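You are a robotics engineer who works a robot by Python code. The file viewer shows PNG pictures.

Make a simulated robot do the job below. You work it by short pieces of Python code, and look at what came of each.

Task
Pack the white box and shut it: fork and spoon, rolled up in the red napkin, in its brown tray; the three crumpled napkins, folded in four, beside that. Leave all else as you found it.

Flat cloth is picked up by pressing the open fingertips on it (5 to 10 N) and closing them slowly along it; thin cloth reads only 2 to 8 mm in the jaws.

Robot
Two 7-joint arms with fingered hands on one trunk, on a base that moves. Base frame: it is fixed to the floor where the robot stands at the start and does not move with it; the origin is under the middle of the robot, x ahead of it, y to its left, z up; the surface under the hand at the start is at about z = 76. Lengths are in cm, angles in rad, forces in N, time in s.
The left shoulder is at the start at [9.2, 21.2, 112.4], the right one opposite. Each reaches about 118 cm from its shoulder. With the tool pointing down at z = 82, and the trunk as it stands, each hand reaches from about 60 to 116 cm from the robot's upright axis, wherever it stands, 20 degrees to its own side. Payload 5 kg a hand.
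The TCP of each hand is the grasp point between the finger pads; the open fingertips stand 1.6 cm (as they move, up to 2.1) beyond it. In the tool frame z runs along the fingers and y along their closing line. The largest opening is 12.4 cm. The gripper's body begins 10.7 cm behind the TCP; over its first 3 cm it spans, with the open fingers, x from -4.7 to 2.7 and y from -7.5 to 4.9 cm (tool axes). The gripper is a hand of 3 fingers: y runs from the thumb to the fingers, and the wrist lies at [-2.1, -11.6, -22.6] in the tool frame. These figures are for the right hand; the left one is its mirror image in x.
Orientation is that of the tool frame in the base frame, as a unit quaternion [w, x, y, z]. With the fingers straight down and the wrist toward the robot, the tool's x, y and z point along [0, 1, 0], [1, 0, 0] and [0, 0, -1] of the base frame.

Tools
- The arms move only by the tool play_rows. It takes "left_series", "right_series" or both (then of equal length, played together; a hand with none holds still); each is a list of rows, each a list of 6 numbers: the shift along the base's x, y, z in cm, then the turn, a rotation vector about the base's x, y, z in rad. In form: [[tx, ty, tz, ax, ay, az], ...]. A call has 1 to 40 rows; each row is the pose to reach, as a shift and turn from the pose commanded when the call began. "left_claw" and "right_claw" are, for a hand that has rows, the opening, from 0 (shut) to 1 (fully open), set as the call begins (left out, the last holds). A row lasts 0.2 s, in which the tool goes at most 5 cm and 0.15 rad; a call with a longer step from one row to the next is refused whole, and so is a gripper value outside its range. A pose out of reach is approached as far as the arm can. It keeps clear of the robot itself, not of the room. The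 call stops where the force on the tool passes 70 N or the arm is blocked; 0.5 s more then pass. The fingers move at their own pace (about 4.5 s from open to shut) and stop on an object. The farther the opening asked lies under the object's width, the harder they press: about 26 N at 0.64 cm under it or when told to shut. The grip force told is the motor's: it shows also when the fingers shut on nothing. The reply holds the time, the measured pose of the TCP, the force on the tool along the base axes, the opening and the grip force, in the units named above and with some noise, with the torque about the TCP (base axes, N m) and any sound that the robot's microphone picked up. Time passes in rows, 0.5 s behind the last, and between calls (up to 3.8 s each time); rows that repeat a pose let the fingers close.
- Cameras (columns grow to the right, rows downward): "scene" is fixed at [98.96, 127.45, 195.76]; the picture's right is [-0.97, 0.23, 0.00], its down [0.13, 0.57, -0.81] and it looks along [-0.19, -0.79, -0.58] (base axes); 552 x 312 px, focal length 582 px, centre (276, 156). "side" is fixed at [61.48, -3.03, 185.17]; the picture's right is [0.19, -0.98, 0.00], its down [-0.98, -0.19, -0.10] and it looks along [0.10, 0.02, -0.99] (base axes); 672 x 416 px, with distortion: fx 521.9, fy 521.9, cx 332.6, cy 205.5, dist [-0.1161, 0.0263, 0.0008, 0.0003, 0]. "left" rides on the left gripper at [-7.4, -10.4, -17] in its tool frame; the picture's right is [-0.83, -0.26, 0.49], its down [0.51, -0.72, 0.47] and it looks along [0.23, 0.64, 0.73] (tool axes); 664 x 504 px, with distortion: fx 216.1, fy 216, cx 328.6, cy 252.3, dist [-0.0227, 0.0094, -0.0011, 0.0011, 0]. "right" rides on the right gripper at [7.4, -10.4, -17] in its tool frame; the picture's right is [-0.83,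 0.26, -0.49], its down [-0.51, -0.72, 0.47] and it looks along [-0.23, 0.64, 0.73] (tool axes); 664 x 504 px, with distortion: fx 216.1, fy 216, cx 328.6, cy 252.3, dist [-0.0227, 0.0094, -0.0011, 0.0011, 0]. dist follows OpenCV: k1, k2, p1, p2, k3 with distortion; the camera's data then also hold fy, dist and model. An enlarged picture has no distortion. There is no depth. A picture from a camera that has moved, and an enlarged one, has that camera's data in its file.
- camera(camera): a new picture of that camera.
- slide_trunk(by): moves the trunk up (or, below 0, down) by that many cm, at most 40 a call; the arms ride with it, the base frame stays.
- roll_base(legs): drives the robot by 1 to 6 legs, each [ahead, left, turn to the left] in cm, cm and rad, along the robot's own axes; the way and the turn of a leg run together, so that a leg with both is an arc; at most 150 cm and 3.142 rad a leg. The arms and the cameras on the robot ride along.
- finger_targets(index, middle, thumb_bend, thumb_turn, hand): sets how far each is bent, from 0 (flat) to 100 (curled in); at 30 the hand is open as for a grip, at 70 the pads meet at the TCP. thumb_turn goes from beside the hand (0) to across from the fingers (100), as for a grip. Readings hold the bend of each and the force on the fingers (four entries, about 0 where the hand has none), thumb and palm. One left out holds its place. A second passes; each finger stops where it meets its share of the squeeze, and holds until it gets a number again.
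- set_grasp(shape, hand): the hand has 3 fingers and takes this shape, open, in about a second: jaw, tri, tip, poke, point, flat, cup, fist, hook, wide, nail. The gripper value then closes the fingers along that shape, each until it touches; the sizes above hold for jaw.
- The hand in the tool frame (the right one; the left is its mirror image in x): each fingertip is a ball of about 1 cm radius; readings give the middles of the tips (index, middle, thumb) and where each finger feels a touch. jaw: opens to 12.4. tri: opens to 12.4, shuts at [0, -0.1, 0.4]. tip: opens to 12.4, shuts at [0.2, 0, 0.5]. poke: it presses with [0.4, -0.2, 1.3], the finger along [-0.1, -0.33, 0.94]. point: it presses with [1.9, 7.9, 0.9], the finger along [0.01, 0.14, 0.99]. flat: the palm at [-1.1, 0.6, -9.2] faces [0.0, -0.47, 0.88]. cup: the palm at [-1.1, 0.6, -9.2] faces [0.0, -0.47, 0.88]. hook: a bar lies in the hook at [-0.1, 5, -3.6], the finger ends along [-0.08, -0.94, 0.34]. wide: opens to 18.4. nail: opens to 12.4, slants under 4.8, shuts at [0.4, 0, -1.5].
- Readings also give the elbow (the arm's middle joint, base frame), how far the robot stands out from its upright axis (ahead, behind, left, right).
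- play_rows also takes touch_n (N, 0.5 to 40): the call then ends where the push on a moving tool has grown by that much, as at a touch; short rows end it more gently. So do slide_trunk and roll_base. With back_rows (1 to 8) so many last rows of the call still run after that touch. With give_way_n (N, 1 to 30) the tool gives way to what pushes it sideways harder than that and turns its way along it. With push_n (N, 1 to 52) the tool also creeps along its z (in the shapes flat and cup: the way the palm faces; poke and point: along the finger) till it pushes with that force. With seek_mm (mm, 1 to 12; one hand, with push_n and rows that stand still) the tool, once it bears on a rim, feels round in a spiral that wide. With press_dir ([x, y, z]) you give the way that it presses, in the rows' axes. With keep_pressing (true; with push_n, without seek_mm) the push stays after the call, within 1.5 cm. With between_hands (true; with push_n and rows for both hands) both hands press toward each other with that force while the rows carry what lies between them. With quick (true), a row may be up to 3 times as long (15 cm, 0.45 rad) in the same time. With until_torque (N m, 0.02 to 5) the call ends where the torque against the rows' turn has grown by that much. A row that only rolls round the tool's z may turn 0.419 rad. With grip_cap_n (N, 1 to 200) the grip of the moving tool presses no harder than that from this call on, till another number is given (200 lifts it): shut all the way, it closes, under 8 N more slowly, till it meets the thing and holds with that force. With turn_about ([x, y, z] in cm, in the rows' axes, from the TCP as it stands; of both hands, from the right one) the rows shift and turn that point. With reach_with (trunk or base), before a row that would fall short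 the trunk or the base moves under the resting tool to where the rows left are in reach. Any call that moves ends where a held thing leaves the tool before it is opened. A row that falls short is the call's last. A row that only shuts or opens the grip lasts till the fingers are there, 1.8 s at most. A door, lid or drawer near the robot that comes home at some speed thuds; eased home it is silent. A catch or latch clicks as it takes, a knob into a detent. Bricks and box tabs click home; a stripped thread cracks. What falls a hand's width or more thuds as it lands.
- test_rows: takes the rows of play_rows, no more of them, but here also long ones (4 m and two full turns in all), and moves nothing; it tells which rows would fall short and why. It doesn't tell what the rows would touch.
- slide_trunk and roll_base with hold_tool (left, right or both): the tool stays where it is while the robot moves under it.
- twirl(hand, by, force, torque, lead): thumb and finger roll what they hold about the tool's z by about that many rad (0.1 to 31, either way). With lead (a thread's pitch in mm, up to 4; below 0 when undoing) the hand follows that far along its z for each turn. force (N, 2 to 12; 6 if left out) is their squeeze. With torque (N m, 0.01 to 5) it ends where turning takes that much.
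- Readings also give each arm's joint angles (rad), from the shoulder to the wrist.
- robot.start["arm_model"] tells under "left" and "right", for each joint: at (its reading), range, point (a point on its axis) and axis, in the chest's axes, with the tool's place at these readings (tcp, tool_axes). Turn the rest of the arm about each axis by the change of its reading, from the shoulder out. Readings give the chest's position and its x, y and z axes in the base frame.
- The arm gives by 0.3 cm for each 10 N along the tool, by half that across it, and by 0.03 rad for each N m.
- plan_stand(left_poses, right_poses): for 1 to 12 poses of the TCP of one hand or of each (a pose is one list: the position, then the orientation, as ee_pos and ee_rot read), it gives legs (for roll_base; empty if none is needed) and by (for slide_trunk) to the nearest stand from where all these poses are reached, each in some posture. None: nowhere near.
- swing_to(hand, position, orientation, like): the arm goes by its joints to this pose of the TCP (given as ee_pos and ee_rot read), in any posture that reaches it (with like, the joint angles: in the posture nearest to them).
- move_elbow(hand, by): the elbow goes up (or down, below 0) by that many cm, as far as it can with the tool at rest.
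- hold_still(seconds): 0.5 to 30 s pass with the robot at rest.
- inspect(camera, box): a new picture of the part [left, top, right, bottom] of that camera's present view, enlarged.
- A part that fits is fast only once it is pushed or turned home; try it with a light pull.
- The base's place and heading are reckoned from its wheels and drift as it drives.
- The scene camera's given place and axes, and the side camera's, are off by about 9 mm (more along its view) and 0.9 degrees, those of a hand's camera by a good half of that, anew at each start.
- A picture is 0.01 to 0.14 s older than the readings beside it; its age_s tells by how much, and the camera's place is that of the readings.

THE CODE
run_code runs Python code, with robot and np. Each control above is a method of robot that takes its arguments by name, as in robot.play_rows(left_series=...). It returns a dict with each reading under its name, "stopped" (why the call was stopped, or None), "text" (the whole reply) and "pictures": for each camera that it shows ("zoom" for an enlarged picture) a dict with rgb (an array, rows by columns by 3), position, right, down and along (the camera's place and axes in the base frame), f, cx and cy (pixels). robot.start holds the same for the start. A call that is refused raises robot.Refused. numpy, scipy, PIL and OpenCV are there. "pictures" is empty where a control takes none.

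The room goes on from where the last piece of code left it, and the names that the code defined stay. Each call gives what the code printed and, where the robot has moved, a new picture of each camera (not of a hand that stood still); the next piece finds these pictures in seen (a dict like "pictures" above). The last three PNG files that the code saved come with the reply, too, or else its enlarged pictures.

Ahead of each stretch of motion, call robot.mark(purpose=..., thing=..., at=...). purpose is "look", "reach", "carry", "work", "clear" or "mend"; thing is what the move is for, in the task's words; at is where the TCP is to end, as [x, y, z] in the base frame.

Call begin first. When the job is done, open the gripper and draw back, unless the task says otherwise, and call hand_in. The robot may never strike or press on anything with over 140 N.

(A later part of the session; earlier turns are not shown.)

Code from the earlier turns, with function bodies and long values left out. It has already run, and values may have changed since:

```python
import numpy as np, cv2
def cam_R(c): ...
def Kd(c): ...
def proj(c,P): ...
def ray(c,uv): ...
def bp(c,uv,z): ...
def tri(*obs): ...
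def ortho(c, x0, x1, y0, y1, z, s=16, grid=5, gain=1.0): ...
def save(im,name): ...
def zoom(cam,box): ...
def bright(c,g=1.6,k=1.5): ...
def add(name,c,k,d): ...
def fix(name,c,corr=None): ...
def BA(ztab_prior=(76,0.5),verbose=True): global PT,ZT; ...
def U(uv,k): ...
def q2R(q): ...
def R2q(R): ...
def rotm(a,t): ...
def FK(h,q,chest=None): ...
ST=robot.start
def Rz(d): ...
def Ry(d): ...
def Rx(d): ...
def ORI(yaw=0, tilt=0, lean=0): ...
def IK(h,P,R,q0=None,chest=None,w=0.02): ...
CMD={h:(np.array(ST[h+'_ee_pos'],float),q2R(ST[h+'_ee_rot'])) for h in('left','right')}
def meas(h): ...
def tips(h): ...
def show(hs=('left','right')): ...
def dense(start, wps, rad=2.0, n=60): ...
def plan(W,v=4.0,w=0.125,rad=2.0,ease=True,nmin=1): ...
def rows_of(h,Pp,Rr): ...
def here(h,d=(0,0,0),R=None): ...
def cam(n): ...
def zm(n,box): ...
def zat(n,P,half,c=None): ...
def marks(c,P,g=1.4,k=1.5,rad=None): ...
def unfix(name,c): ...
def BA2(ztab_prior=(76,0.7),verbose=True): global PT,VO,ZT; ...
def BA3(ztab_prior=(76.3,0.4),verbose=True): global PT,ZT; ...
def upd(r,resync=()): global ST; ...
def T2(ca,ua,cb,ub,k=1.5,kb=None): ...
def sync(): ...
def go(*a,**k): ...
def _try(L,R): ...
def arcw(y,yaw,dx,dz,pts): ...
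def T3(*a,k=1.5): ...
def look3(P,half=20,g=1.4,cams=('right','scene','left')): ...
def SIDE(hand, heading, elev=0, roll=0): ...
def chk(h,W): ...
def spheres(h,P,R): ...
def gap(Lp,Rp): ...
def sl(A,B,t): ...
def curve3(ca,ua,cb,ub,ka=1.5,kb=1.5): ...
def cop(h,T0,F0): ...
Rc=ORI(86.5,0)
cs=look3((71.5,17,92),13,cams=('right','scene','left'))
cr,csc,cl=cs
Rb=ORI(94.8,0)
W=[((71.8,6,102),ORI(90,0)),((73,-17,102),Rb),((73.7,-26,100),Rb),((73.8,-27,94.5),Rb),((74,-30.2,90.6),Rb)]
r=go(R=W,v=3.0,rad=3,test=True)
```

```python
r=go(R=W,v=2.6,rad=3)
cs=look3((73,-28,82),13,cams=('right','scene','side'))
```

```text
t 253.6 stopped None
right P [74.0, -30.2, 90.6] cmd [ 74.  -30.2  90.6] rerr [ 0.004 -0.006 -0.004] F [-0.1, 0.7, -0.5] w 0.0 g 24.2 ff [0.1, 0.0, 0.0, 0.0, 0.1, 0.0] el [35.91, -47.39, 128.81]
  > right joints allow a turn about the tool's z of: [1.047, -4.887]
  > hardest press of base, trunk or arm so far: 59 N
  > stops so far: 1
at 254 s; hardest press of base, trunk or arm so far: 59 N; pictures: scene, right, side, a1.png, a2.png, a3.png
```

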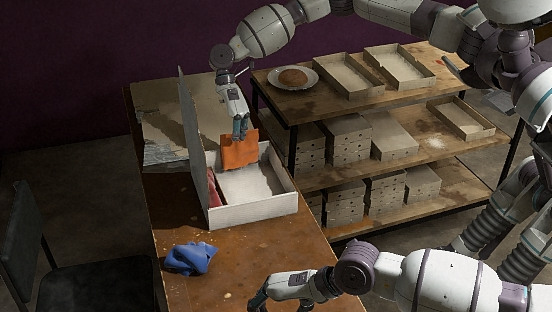

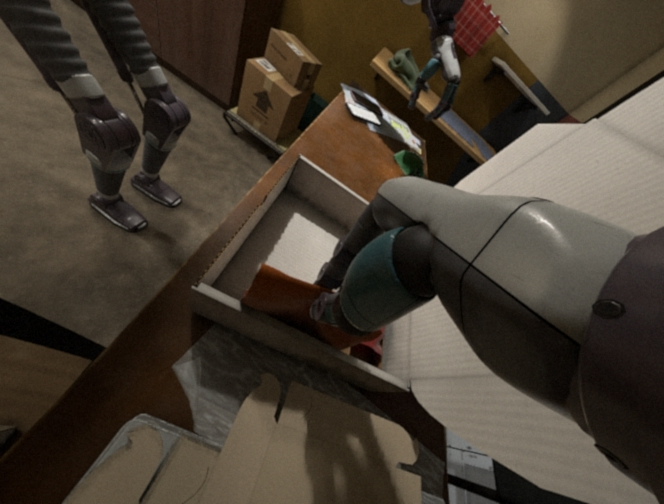

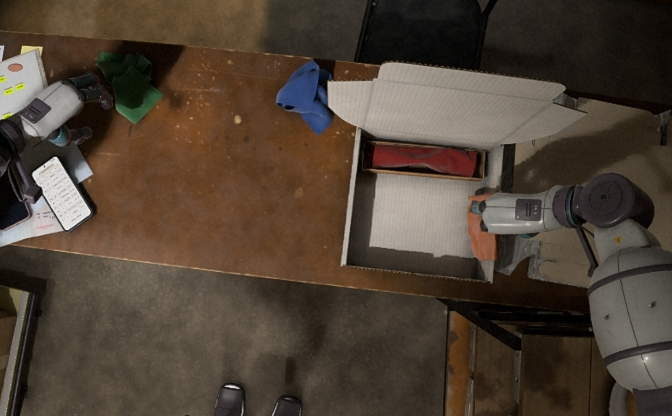

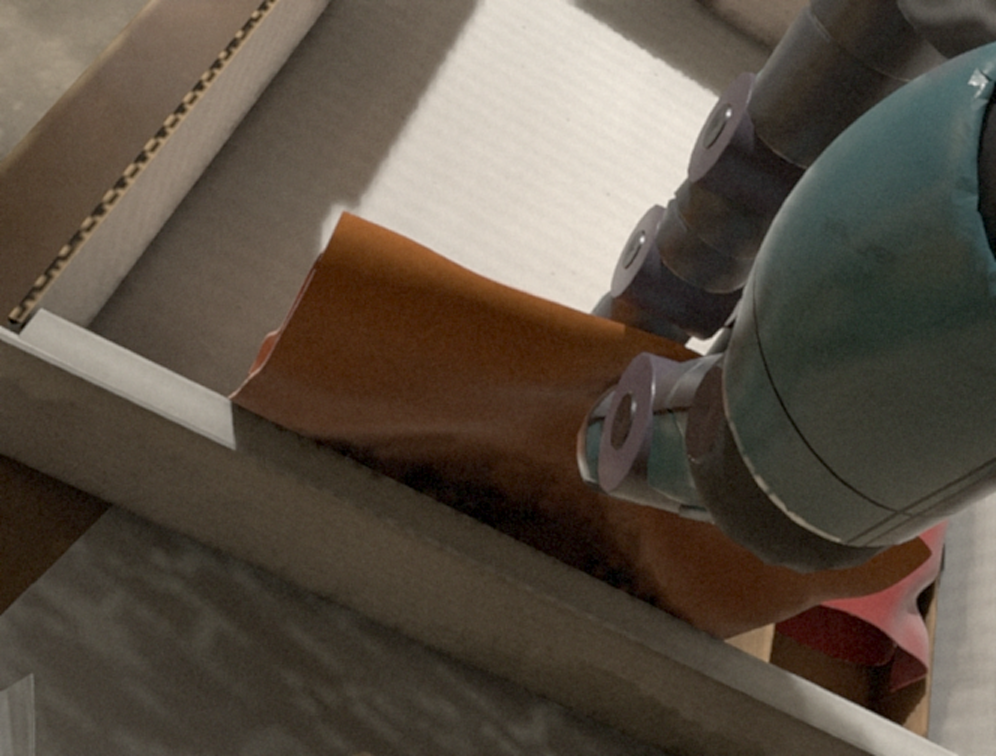

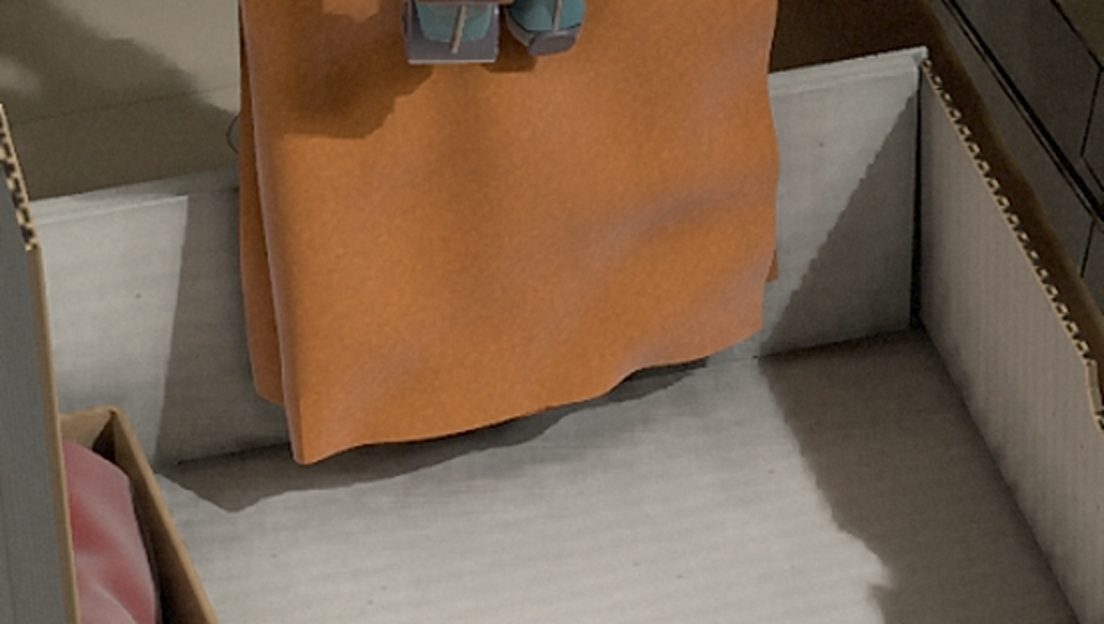

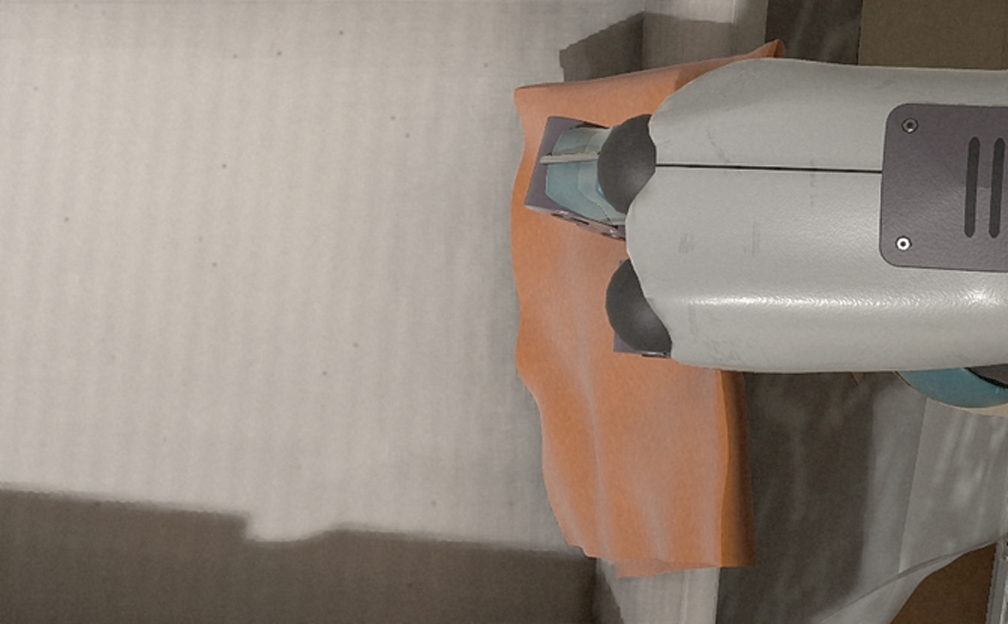

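```python
cr,csc,csd=cs
print('L far',tri((csd,U((515,91),1.5)),(csc,U((303,463),2))))
print('L near',tri((csd,U((585,555),1.5)),(csc,U((760,330),2))))
print('R near',tri((csd,U((617,575),1.5)),(csc,U((778,277),2))))
print('wall top inner',bp(csd,U([(645,20),(622,600)],1.5),84.35),'foot',bp(csc,U([(180,463),(915,325)],2),76.45))
```

```text
L far (array([ 79.42, -27.96,  78.82]), [array([-0.8,  1.4]), array([-1.2, -0.4])])
L near (array([ 67.38, -32.34,  77.77]), [array([-0.8,  1.3]), array([-1.2, -0.3])])
R near (array([ 66.88, -32.95,  78.89]), [array([-1.8,  3.2]), array([-2.9, -0.5])])
wall top inner [[ 81.06932312 -29.67533504  84.35      ]
 [ 66.14289385 -31.69300201  84.35      ]] foot [[ 81.89922496 -31.69524189  76.45      ]
 [ 63.14700034 -33.47086178  76.45      ]]
at 254 s; hardest press of base, trunk or arm so far: 59 N; pictures: none, as the robot has not moved
```

```python
W=[((73.9,-28.3,88.6),ORI(94.8,-2)),((73.6,-24.5,86.8),ORI(94.8,-8)),((73.3,-20.6,84),ORI(94.8,-15)),((73.0,-17.6,80.9),ORI(94.8,-21)),((72.9,-16.5,79.5),ORI(94.8,-22))]
robot.mark(purpose='carry',thing='orange napkin',at=[72.9,-16.5,79.5])
r=go(R=W,v=1.3,rad=2)
cs=look3((73,-22,78),13,cams=('right','scene','side'))
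```

```text
t 257.8 stopped None
right P [72.92, -16.58, 79.47] cmd [ 72.9 -16.5  79.5] rerr [-0.001  0.004 -0.001] F [0.4, 0.2, -0.4] w 0.0 g 23.9 ff [0.1, 0.0, 0.1, 0.0, 0.0, 0.0] el [43.61, -40.1, 127.01]
  > right joints allow a turn about the tool's z of: [0.524, -5.411]
  > hardest press of base, trunk or arm so far: 59 N
  > stops so far: 1
at 258 s; hardest press of base, trunk or arm so far: 59 N; pictures: scene, right, side, a1.png, a2.png, a3.png
```

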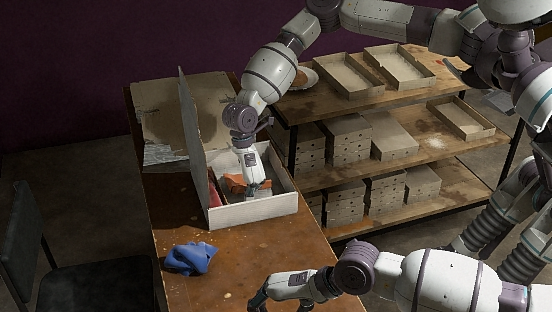

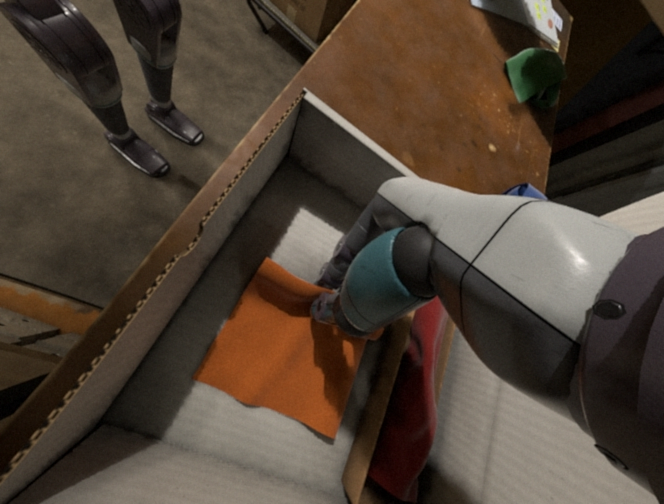

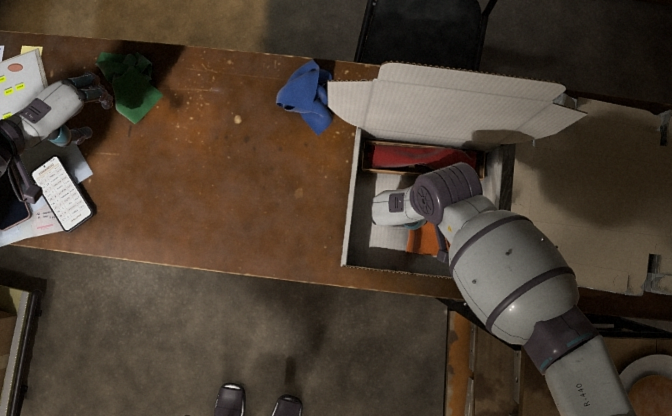

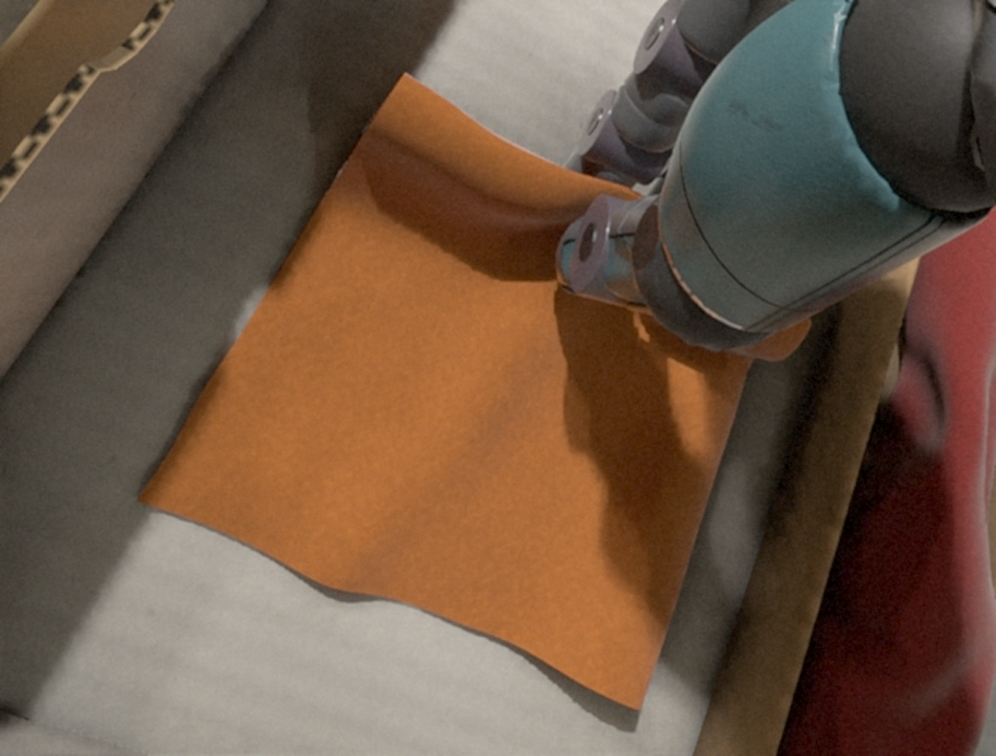

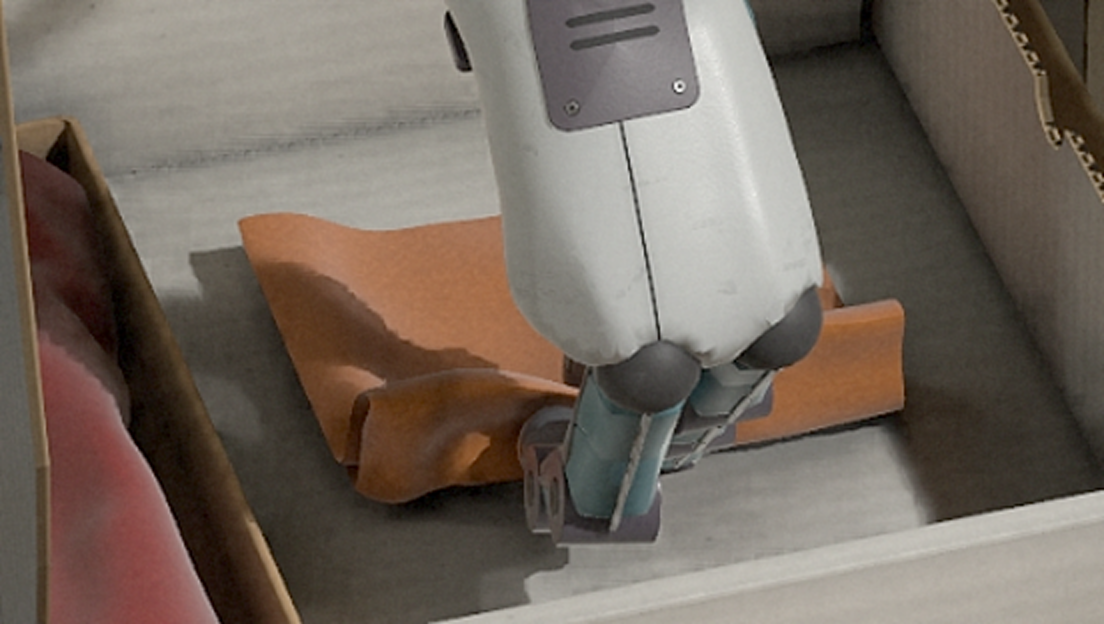

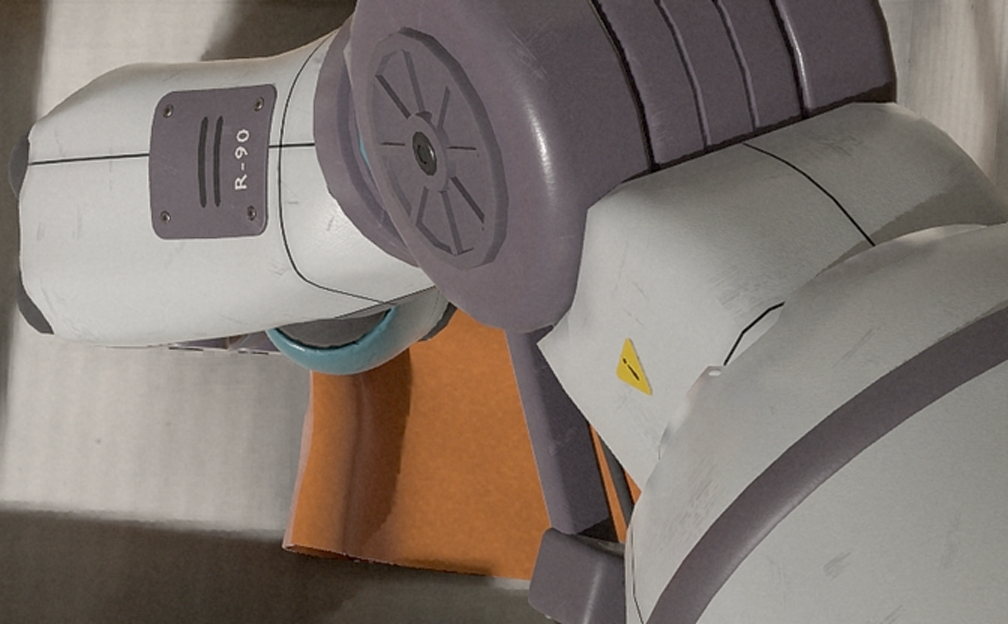

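```python
cg=look3((89,48,78),11,g=1.8,cams=('side','scene','left'))
```

```text
Traceback (most recent call last):
  File "code69", line 7, in look3
    c=zat(n,P,half);out.append(c);save(bright(c,g,2 if n=='scene' else 1.5),'a%d.png'%(i+1))
  File "code10", line 76, in zat
    return zm(n,[max(0,uv[0]-r),max(0,uv[1]-r*H/W),min(W,uv[0]+r),min(H,uv[1]+r*H/W)])
  File "code10", line 72, in zm
    def zm(n,box): return fix(n,zoom(n,box))
                                ~~~~^^^^^^^
  File "code2", line 47, in zoom
    def zoom(cam,box): return robot.inspect(camera=cam,box=[int(b) for b in box])['pictures']['zoom']
                              ~~~~~~~~~~~~~^^^^^^^^^^^^^^^^^^^^^^^^^^^^^^^^^^^^^^
Refused: 348 is not a number from 0 to 312
at 258 s; hardest press of base, trunk or arm so far: 59 N; pictures: a1.png
```

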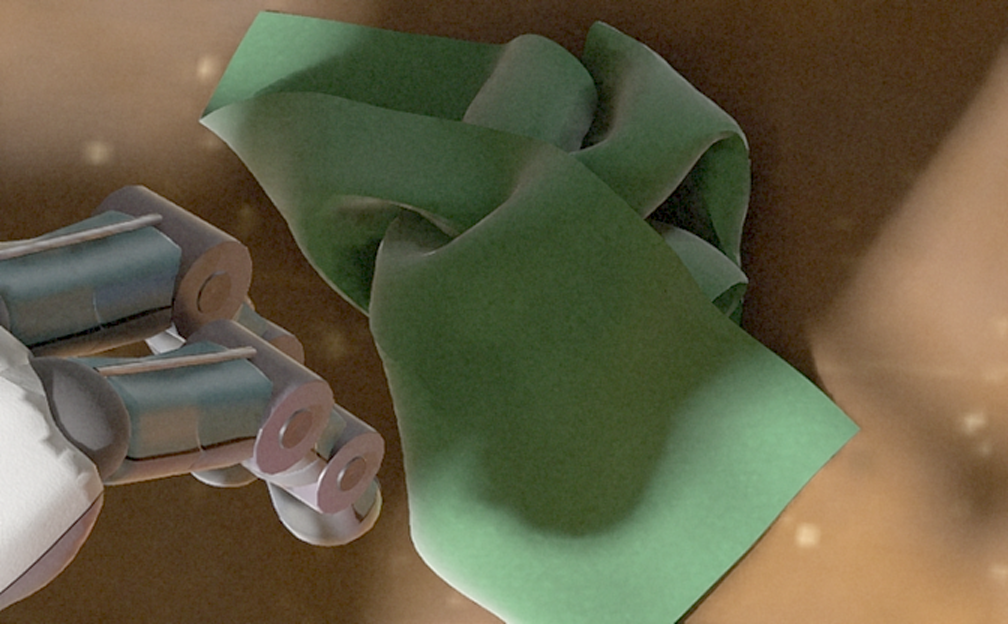

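```python
c1=zat('side',(89,48,78),13);save(bright(c1,1.8,1.5),'a1.png')
c2=zat('left',(89,47,78),12);save(bright(c2,1.8,1.5),'a2.png')
c3=zat('right',(89,47,78),12);save(bright(c3,1.8,1.5),'a3.png')
```

```text
at 258 s; hardest press of base, trunk or arm so far: 59 N; pictures: a1.png, a2.png, a3.png
```

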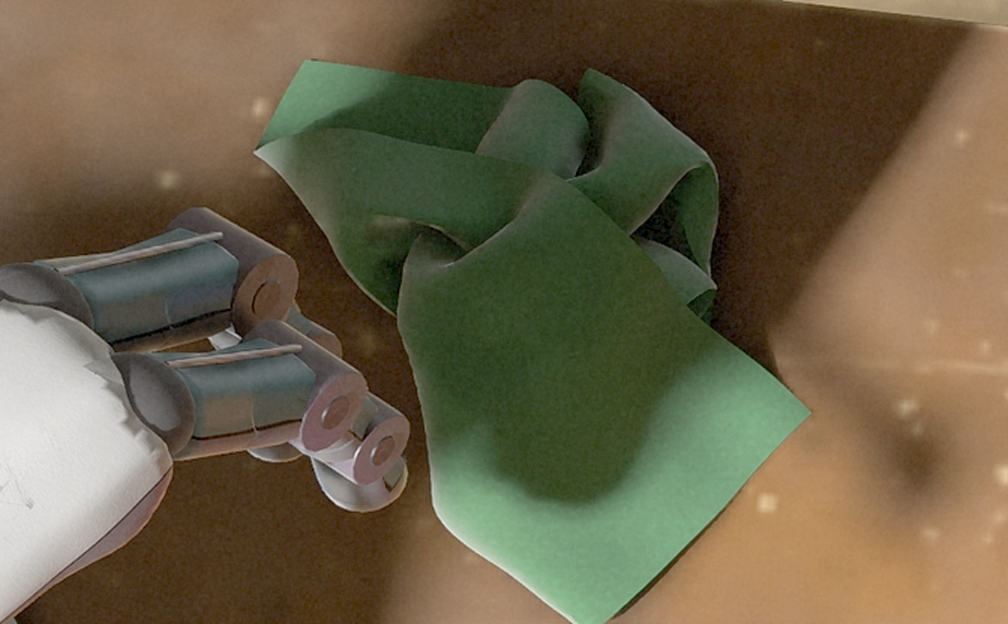

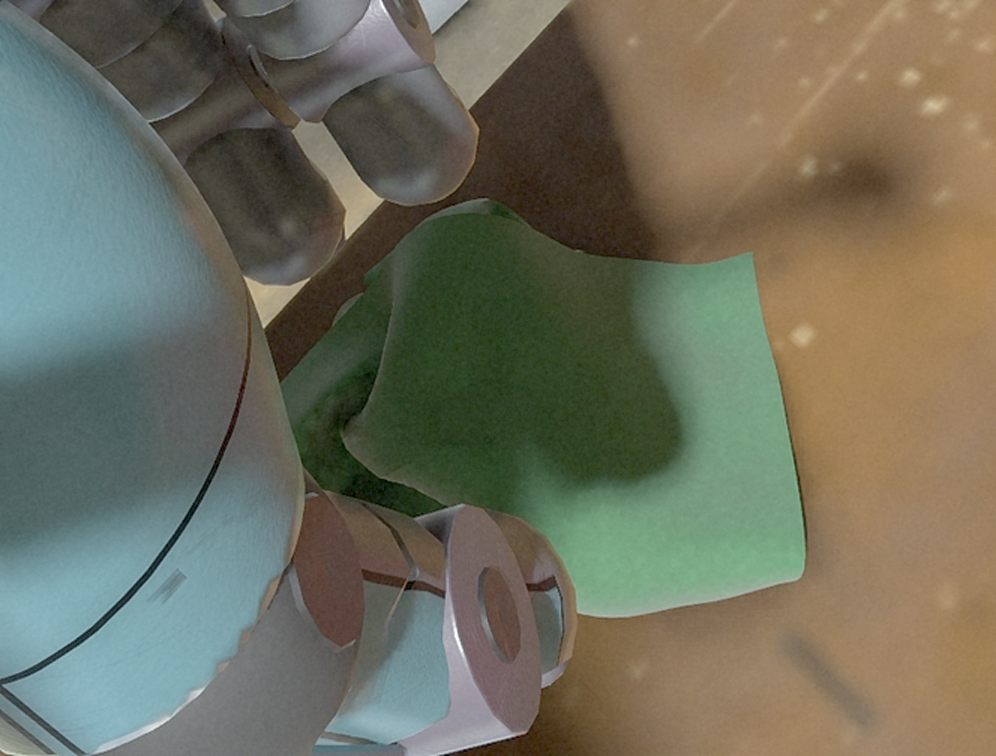

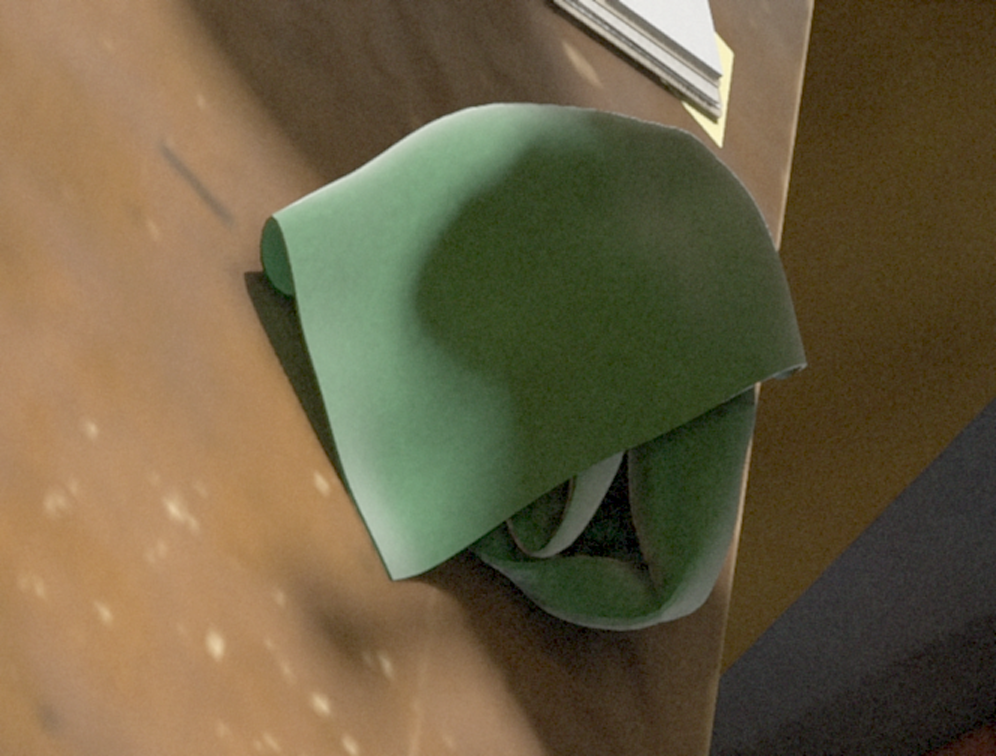

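```python
print('G1',T3((c1,(811,413)),(c2,(752,253)),(c3,(392,580))))
nr=[(392,580),(365,520),(340,460),(318,385),(298,305),(288,250),(277,215)]
nl=[(752,253),(760,310),(775,375),(790,440),(802,510),(806,560),(803,578)]
ns=[(811,413),(770,458),(730,505),(680,555),(630,602),(600,628)]
print('near r-l');E=curve3(c3,nr,c2,nl)
print('near r-s');E2=curve3(c3,nr,c1,ns)
fr=[(440,565),(485,540),(560,490),(630,450),(720,405),(805,367)]
fs=[(811,413),(770,370),(712,322),(680,290),(635,237),(600,205),(568,180)]
print('far r-s');E3=curve3(c3,fr,c1,fs)
print('lower layer edge',bp(c3,U([(295,295),(485,555),(520,585),(580,622)],1.5),76.4))
for y,t in [(55,40),(60,40),(55,35)]: chk('right',[((87,44,79),ORI(y,t))])
```

```text
G1 (array([88.6 , 40.23, 76.33]), [array([-1.9, -1.6]), array([ -8.9, -13.2]), array([-21.4,  -0.8])])
near r-l
(392, 580) [88.64 40.31 76.34] [752. 253.] 20.3
(365, 520) [87.48 40.43 76.92] [752. 253.] 2.6
(340, 460) [86.2  41.14 77.04] [758. 298.] 0.1
(318, 385) [84.65 41.9  77.28] [770. 354.] 0.1
(298, 305) [83.05 42.65 77.6 ] [784. 414.] 0.1
(288, 250) [82.02 43.12 77.88] [792. 454.] 0.1
(277, 215) [81.32 43.5  77.96] [798. 487.] 0.1
near r-s
(392, 580) [88.67 39.85 76.88] [811. 413.] 7.4
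(365, 520) [87.52 40.35 77.  ] [787. 439.] 0.1
(340, 460) [86.16 41.03 77.08] [751. 480.] 0.2
(318, 385) [84.61 41.75 77.34] [710. 525.] 0.1
(298, 305) [83.04 42.59 77.62] [664. 570.] 0.1
(288, 250) [82.03 43.11 77.88] [633. 599.] 0.1
(277, 215) [81.34 43.56 77.94] [611. 619.] 0.0
far r-s
(440, 565) [90.91 44.03 76.17] [699. 309.] 0.1
(485, 540) [91.18 44.43 76.91] [678. 288.] 0.0
(560, 490) [91.12 44.21 78.45] [665. 272.] 0.1
(630, 450) [91.36 44.44 79.61] [644. 247.] 0.1
(720, 405) [92.33 46.1  80.61] [580. 189.] 0.0
(805, 367) [92.33 45.75 81.98] [568. 180.] 6.8
lower layer edge [[83.80657733 46.42715317 76.4       ]
 [91.90065669 45.43491802 76.4       ]
 [93.26757395 45.83258406 76.4       ]
 [95.52985898 47.01520428 76.4       ]]
right [87 44 79] [ 1.64  0.05 -1.82  0.97 -1.5  -0.2   2.91] 0.0 [[51.0, -8.0, 108.0], [75.0, 24.0, 89.0]]
right [87 44 79] [ 1.68  0.06 -1.88  1.   -1.57 -0.22  3.  ] 1.77 [[52.0, -9.0, 109.0], [75.0, 23.0, 89.0]]
right [87 44 79] [ 1.61  0.05 -1.7   0.98 -0.94 -0.05  2.26] 0.0 [[51.0, -8.0, 107.0], [76.0, 24.0, 91.0]]
at 258 s; hardest press of base, trunk or arm so far: 59 N; pictures: none, as the robot has not moved
```

```python
robot.mark(purpose='clear',thing='orange napkin',at=[71,-8,97])
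r=go(R=[here('right',(0,0.5,0.4))],rc=3.0,nmin=4,quiet=True)
WR=[((72.8,-15,83),ORI(94.8,-18)),((72,-13.5,91),ORI(85,-5)),((68,-4,98),ORI(65,10))]
WL=[((81,45.5,90.5),ORI(-36,7)),((85,44.8,87.5),ORI(-58,3)),((87.3,44.3,83.5),ORI(-73,0))]
chk('left',WL)
robot.mark(purpose='reach',thing='green napkin corner',at=[87.3,44.3,77.5])
r=go(L=WL,R=WR,lc=3.0,rc=4.0,v=2.0,w=0.12,rad=2.5)
save(ortho(zat('left',(87,44,77),10),80,96,35,53,76.05,s=40,grid=1,gain=1.6),'b1.png')
c=zat('side',(75,-19,77),19);save(bright(c,1.4,1.5),'b2.png')
c=zat('scene',(73,-22,77),15);save(bright(c,1.4,2),'b3.png')
```

```text
left [81.  45.5 90.5] [ 1.44  1.05 -1.07  1.6   1.44 -0.81 -0.21] 0.0 [[30.0, 73.0, 113.0], [71.0, 56.0, 111.0]]
left [85.  44.8 87.5] [ 1.49  0.85 -1.04  1.25  1.71 -1.06 -0.84] 0.0 [[37.0, 67.0, 111.0], [80.0, 57.0, 109.0]]
left [87.3 44.3 83.5] [ 1.54  0.69 -1.06  0.96  1.76 -1.25 -1.2 ] 0.0 [[42.0, 61.0, 110.0], [86.0, 56.0, 106.0]]
t 262.2 stopped None
left P [87.28, 44.35, 83.52] cmd [87.3 44.3 83.5] rerr [ 0.002 -0.002  0.004] F [0.6, 0.2, 0.0] w 2.94 g 0.2 ff [0.0, 0.0, 0.0, 0.0, 0.0, 0.0] el [42.08, 61.5, 110.59]
right P [67.93, -4.01, 97.99] cmd [68. -4. 98.] rerr [-0.003 -0.002 -0.001] F [0.1, 0.3, -0.6] w 3.68 g 0.0 ff [0.0, 0.0, 0.1, 0.1, 0.0, 0.1] el [33.59, -48.7, 131.71]
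  > left joints allow a turn about the tool's z of: [0.698, -3.84]
  > right joints allow a turn about the tool's z of: [0.175, -5.934]
  > hardest press of base, trunk or arm so far: 59 N
  > stops so far: 1
at 262 s; hardest press of base, trunk or arm so far: 59 N; pictures: scene, right, left, side, b1.png, b2.png, b3.png
```

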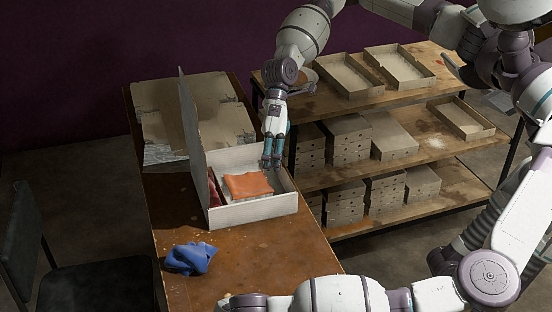

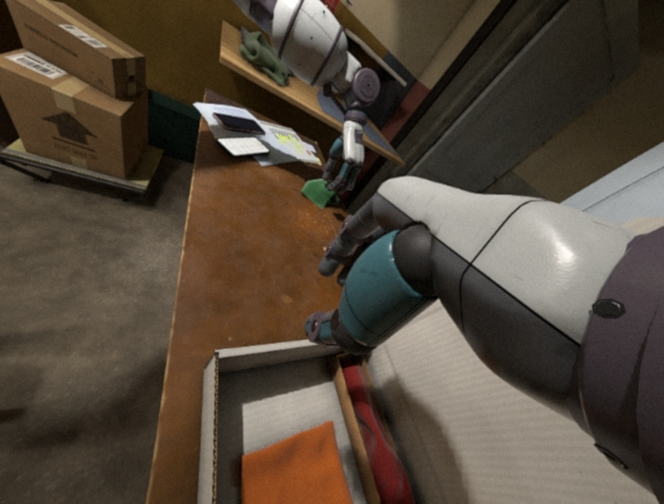

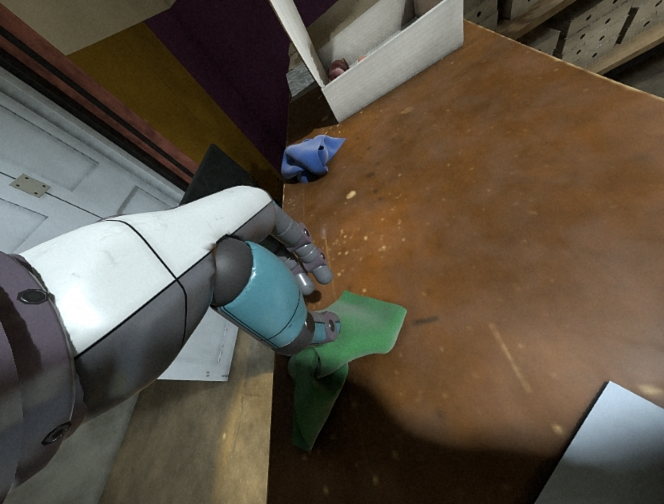

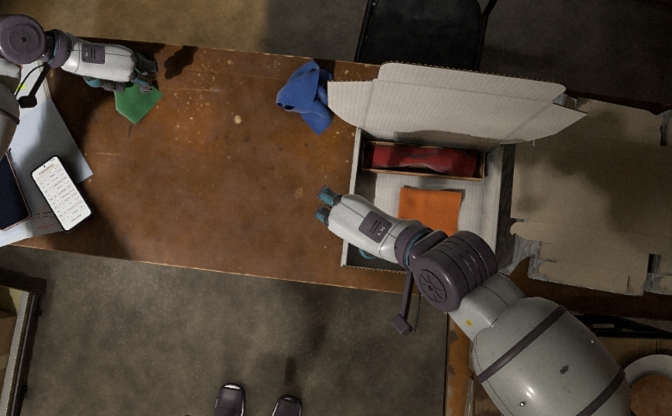

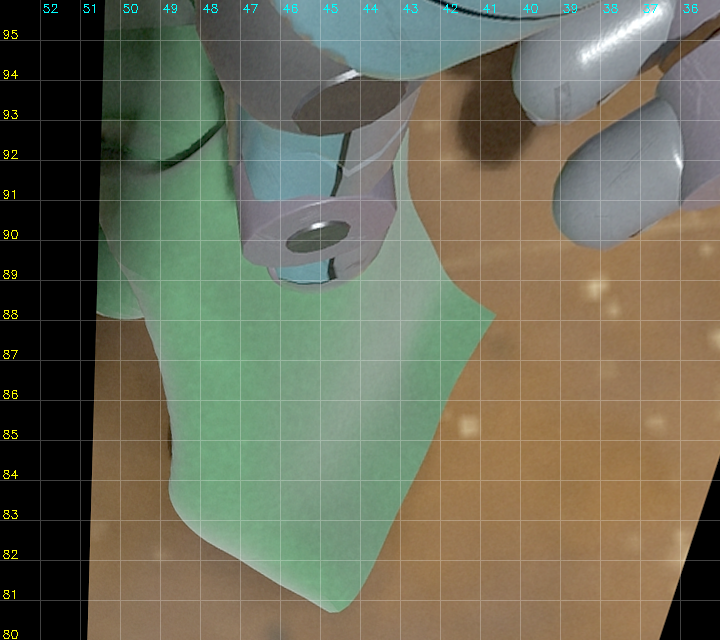

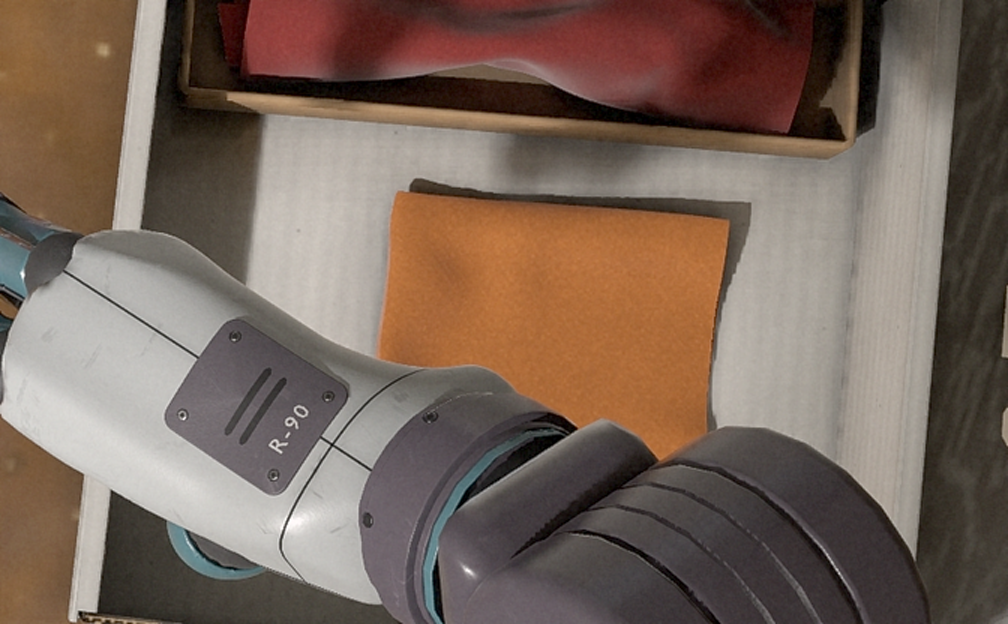

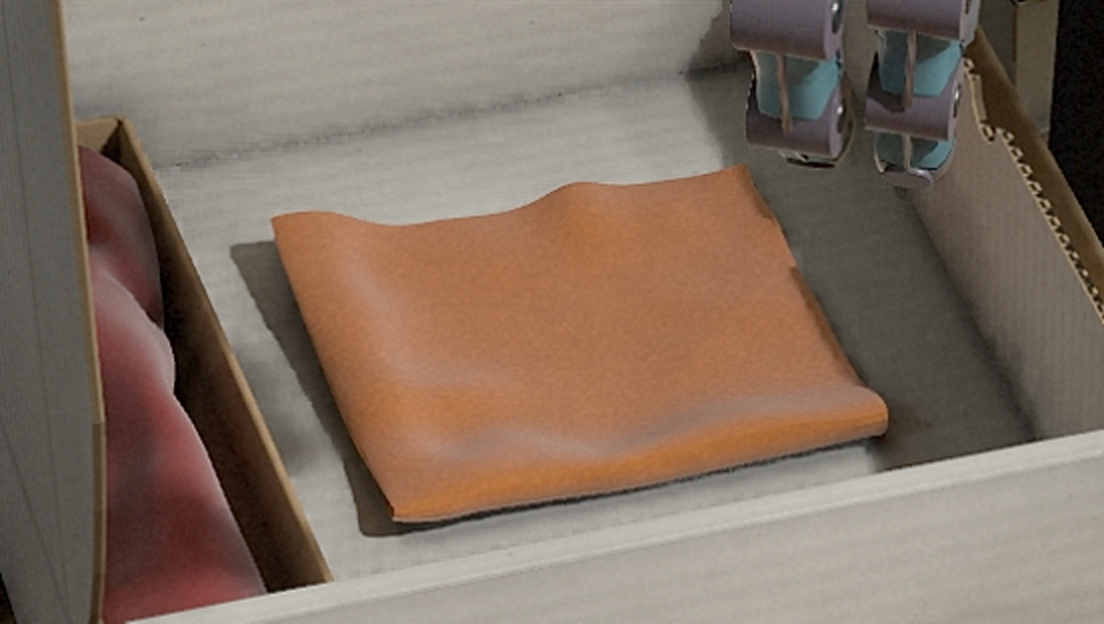

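```python
T0=np.array(ST['left_wrist_torque']);F0=np.array(ST['left_contact_force'])
r=go(L=[((86.7,44.8,80.5),ORI(-73,0)),((86.6,44.8,77.95),ORI(-73,0))],v=1.3,rad=0.6)
T0=np.array(ST['left_wrist_torque']);F0=np.array(ST['left_contact_force'])
c=zat('left',(87,43.5,77),7);tp=tips('left');tp[:,2]=76.0
save(marks(c,tp,1.6,1.5),'b1.png');print(tips('left'))
save(bright(zat('right',(87,45,78),10),1.6,1.5),'b2.png')
```

```text
t 263.7 stopped None
left P [86.58, 44.74, 77.89] cmd [86.6  44.8  77.95] rerr [ 0.004  0.001 -0.002] F [0.0, -0.1, 0.0] w 2.94 g 0.1 ff [0.0, 0.0, 0.1, 0.1, 0.0, 0.0] el [41.8, 60.51, 108.39]
  > left joints allow a turn about the tool's z of: [0.524, -3.84]
  > hardest press of base, trunk or arm so far: 59 N
  > stops so far: 1
[[86.40291914 42.26355765 77.35030042]
 [88.76778829 42.80447197 77.4210505 ]
 [85.76322792 47.22148019 77.45029622]]
at 264 s; hardest press of base, trunk or arm so far: 59 N; pictures: scene, left, side, b1.png, b2.png
```

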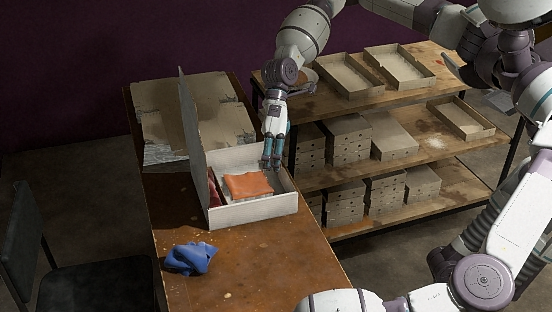

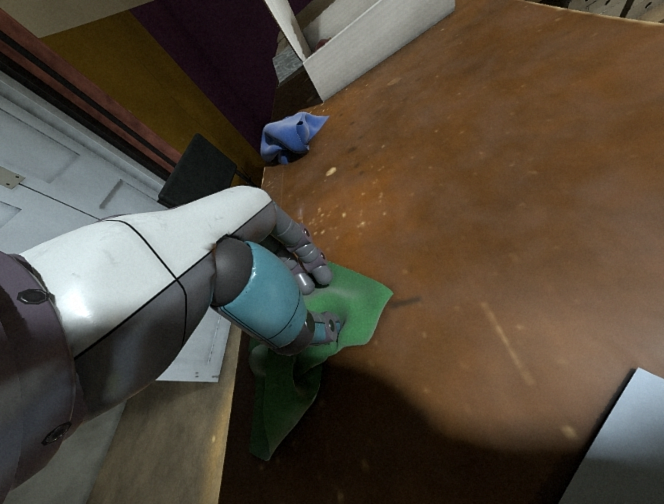

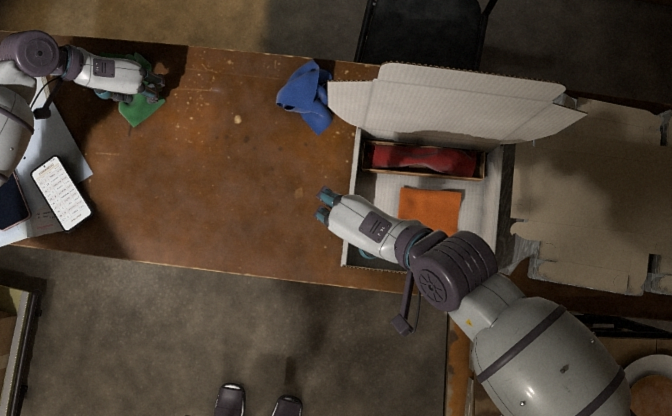

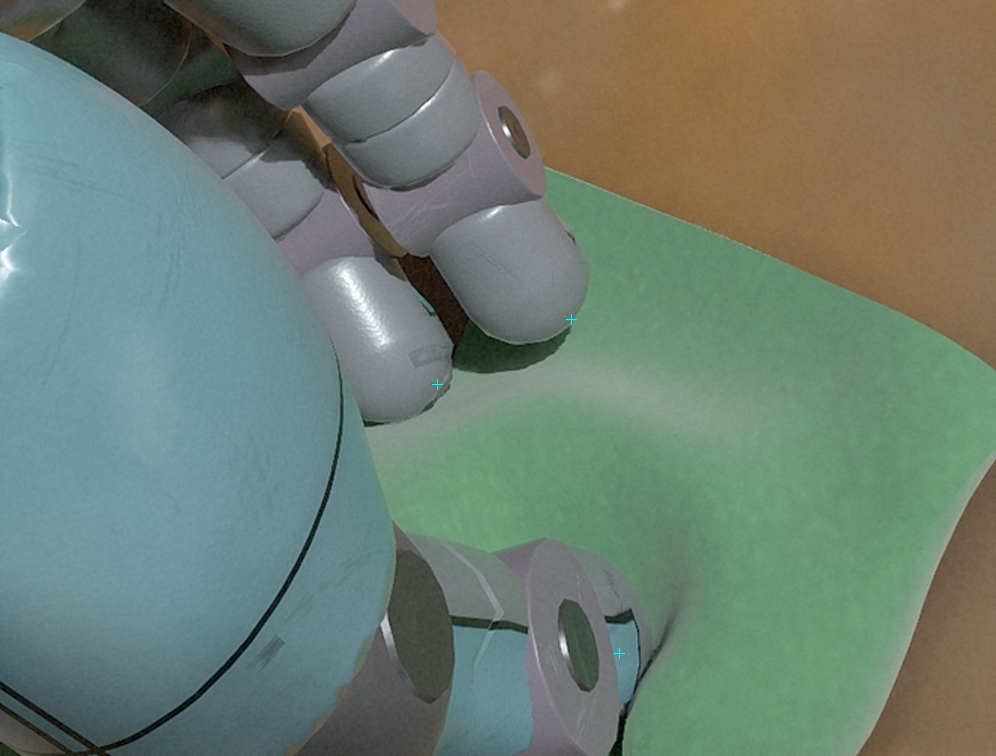

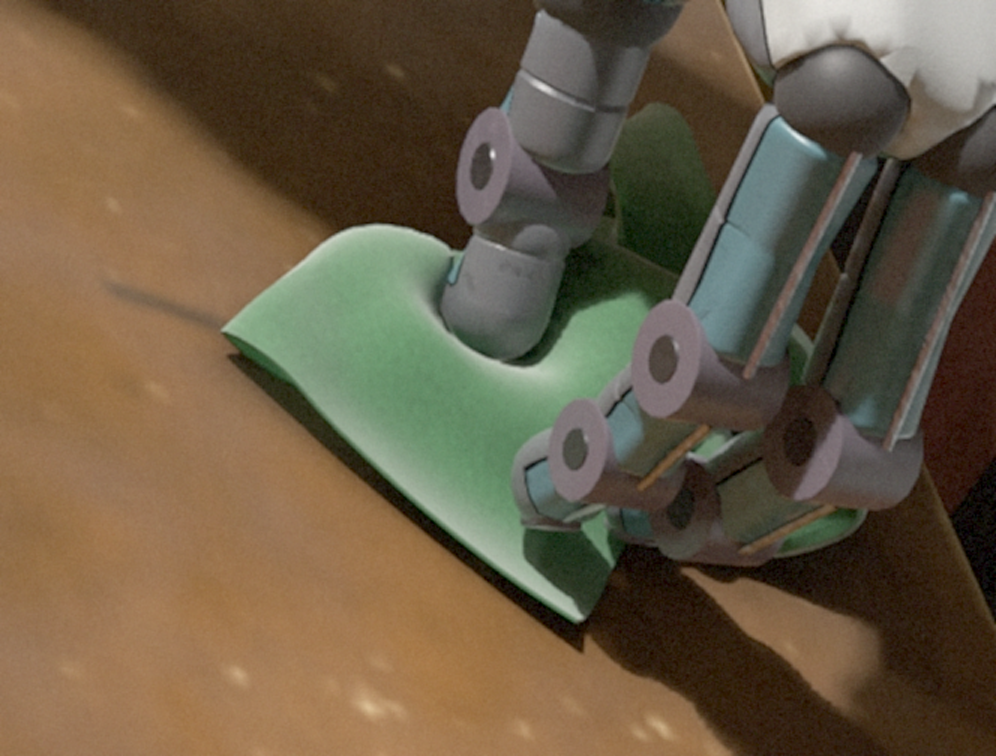

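```python
r=go(L=[here('left',(0,-0.1,-0.35))],nmin=1,hold=3,push_n=8);cop('left',T0,F0);print(tips('left'))
```

```text
t 264.9 stopped None
left P [86.59, 44.79, 77.37] cmd [86.6  44.79 77.16] rerr [ 0.004 -0.001  0.002] F [-0.5, 0.2, 6.9] w 3.04 g 0.1 ff [0.0, 0.0, 0.0, 0.0, 0.0, 0.0] el [41.92, 60.2, 108.11]
  > left joints allow a turn about the tool's z of: [0.524, -3.665]
  > hardest press of base, trunk or arm so far: 59 N
  > stops so far: 1
T [0.18 0.07 0.02] F [-0.5  0.3  6.9] cop x,y -0.9 2.5
[[86.41856618 42.31553049 76.81953558]
 [88.86696581 42.9600949  76.87677184]
 [85.8886659  47.2552011  77.04966579]]
at 265 s; hardest press of base, trunk or arm so far: 59 N; pictures: scene, left, side
```

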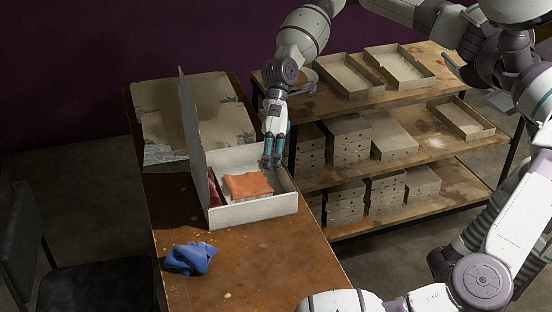

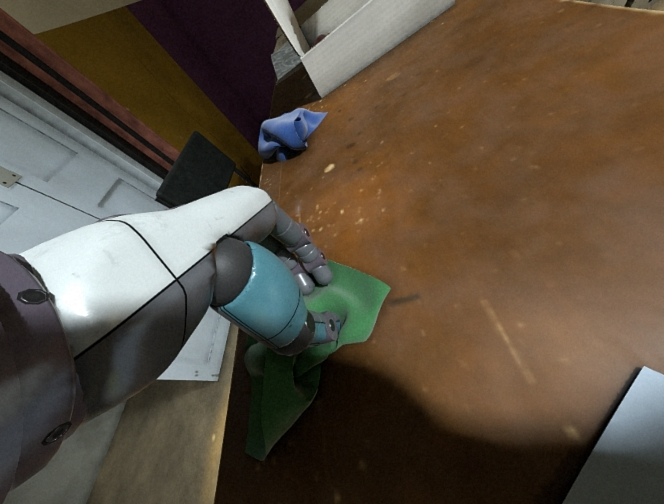

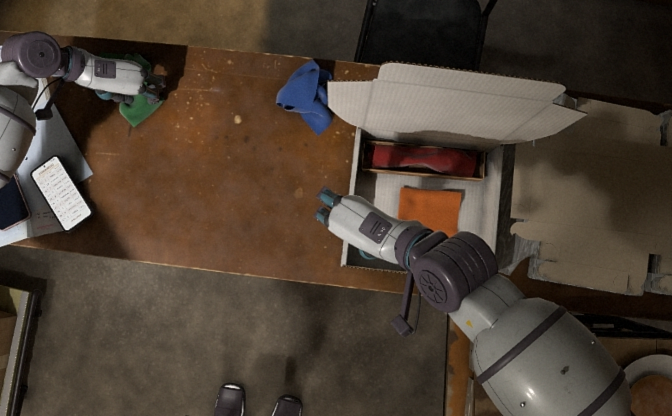

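```python
r=go(L=[(CMD['left'][0],ORI(-73,-1.6))],nmin=1,hold=1,push_n=8,quiet=True);cop('left',T0,F0);print(tips('left'))
T=np.array(ST['left_wrist_torque'])-T0
if T[0]<0.13:
    robot.mark(purpose='work',thing='green napkin corner',at=[86.6,44.8,77.3])
    r=go(L=[here('left')],lc=0,nmin=7,push_n=8,grip_cap_n=24)
    print(tips('left'))
save(bright(zat('left',(87,43.5,77),8),1.6,1.5),'b1.png')
save(bright(zat('right',(87,45,78),10),1.6,1.5),'b2.png')
```

```text
T [0.07 0.05 0.01] F [-0.8 -0.2  7.1] cop x,y -0.5 1.0
[[86.47774057 42.28348999 76.76514526]
 [88.92533761 42.93229003 76.80670523]
 [85.94060231 47.21814321 77.07300901]]
t 269.3 stopped None
left P [86.65, 44.75, 77.4] cmd [86.66 44.75 77.14] rerr [-0.006 -0.001  0.002] F [-1.0, 0.3, 8.7] w 0.0 g 24.3 ff [0.1, 0.0, 0.0, 0.0, 0.0, 0.1] el [42.21, 59.99, 108.18]
  > left joints allow a turn about the tool's z of: [0.524, -3.665]
  > hardest press of base, trunk or arm so far: 59 N
  > stops so far: 1
[[85.65742669 44.26851484 76.84685421]
 [88.2457713  45.10559687 76.96587464]
 [86.29675689 46.13275791 77.17174603]]
at 269 s; hardest press of base, trunk or arm so far: 59 N; pictures: scene, left, side, b1.png, b2.png
```

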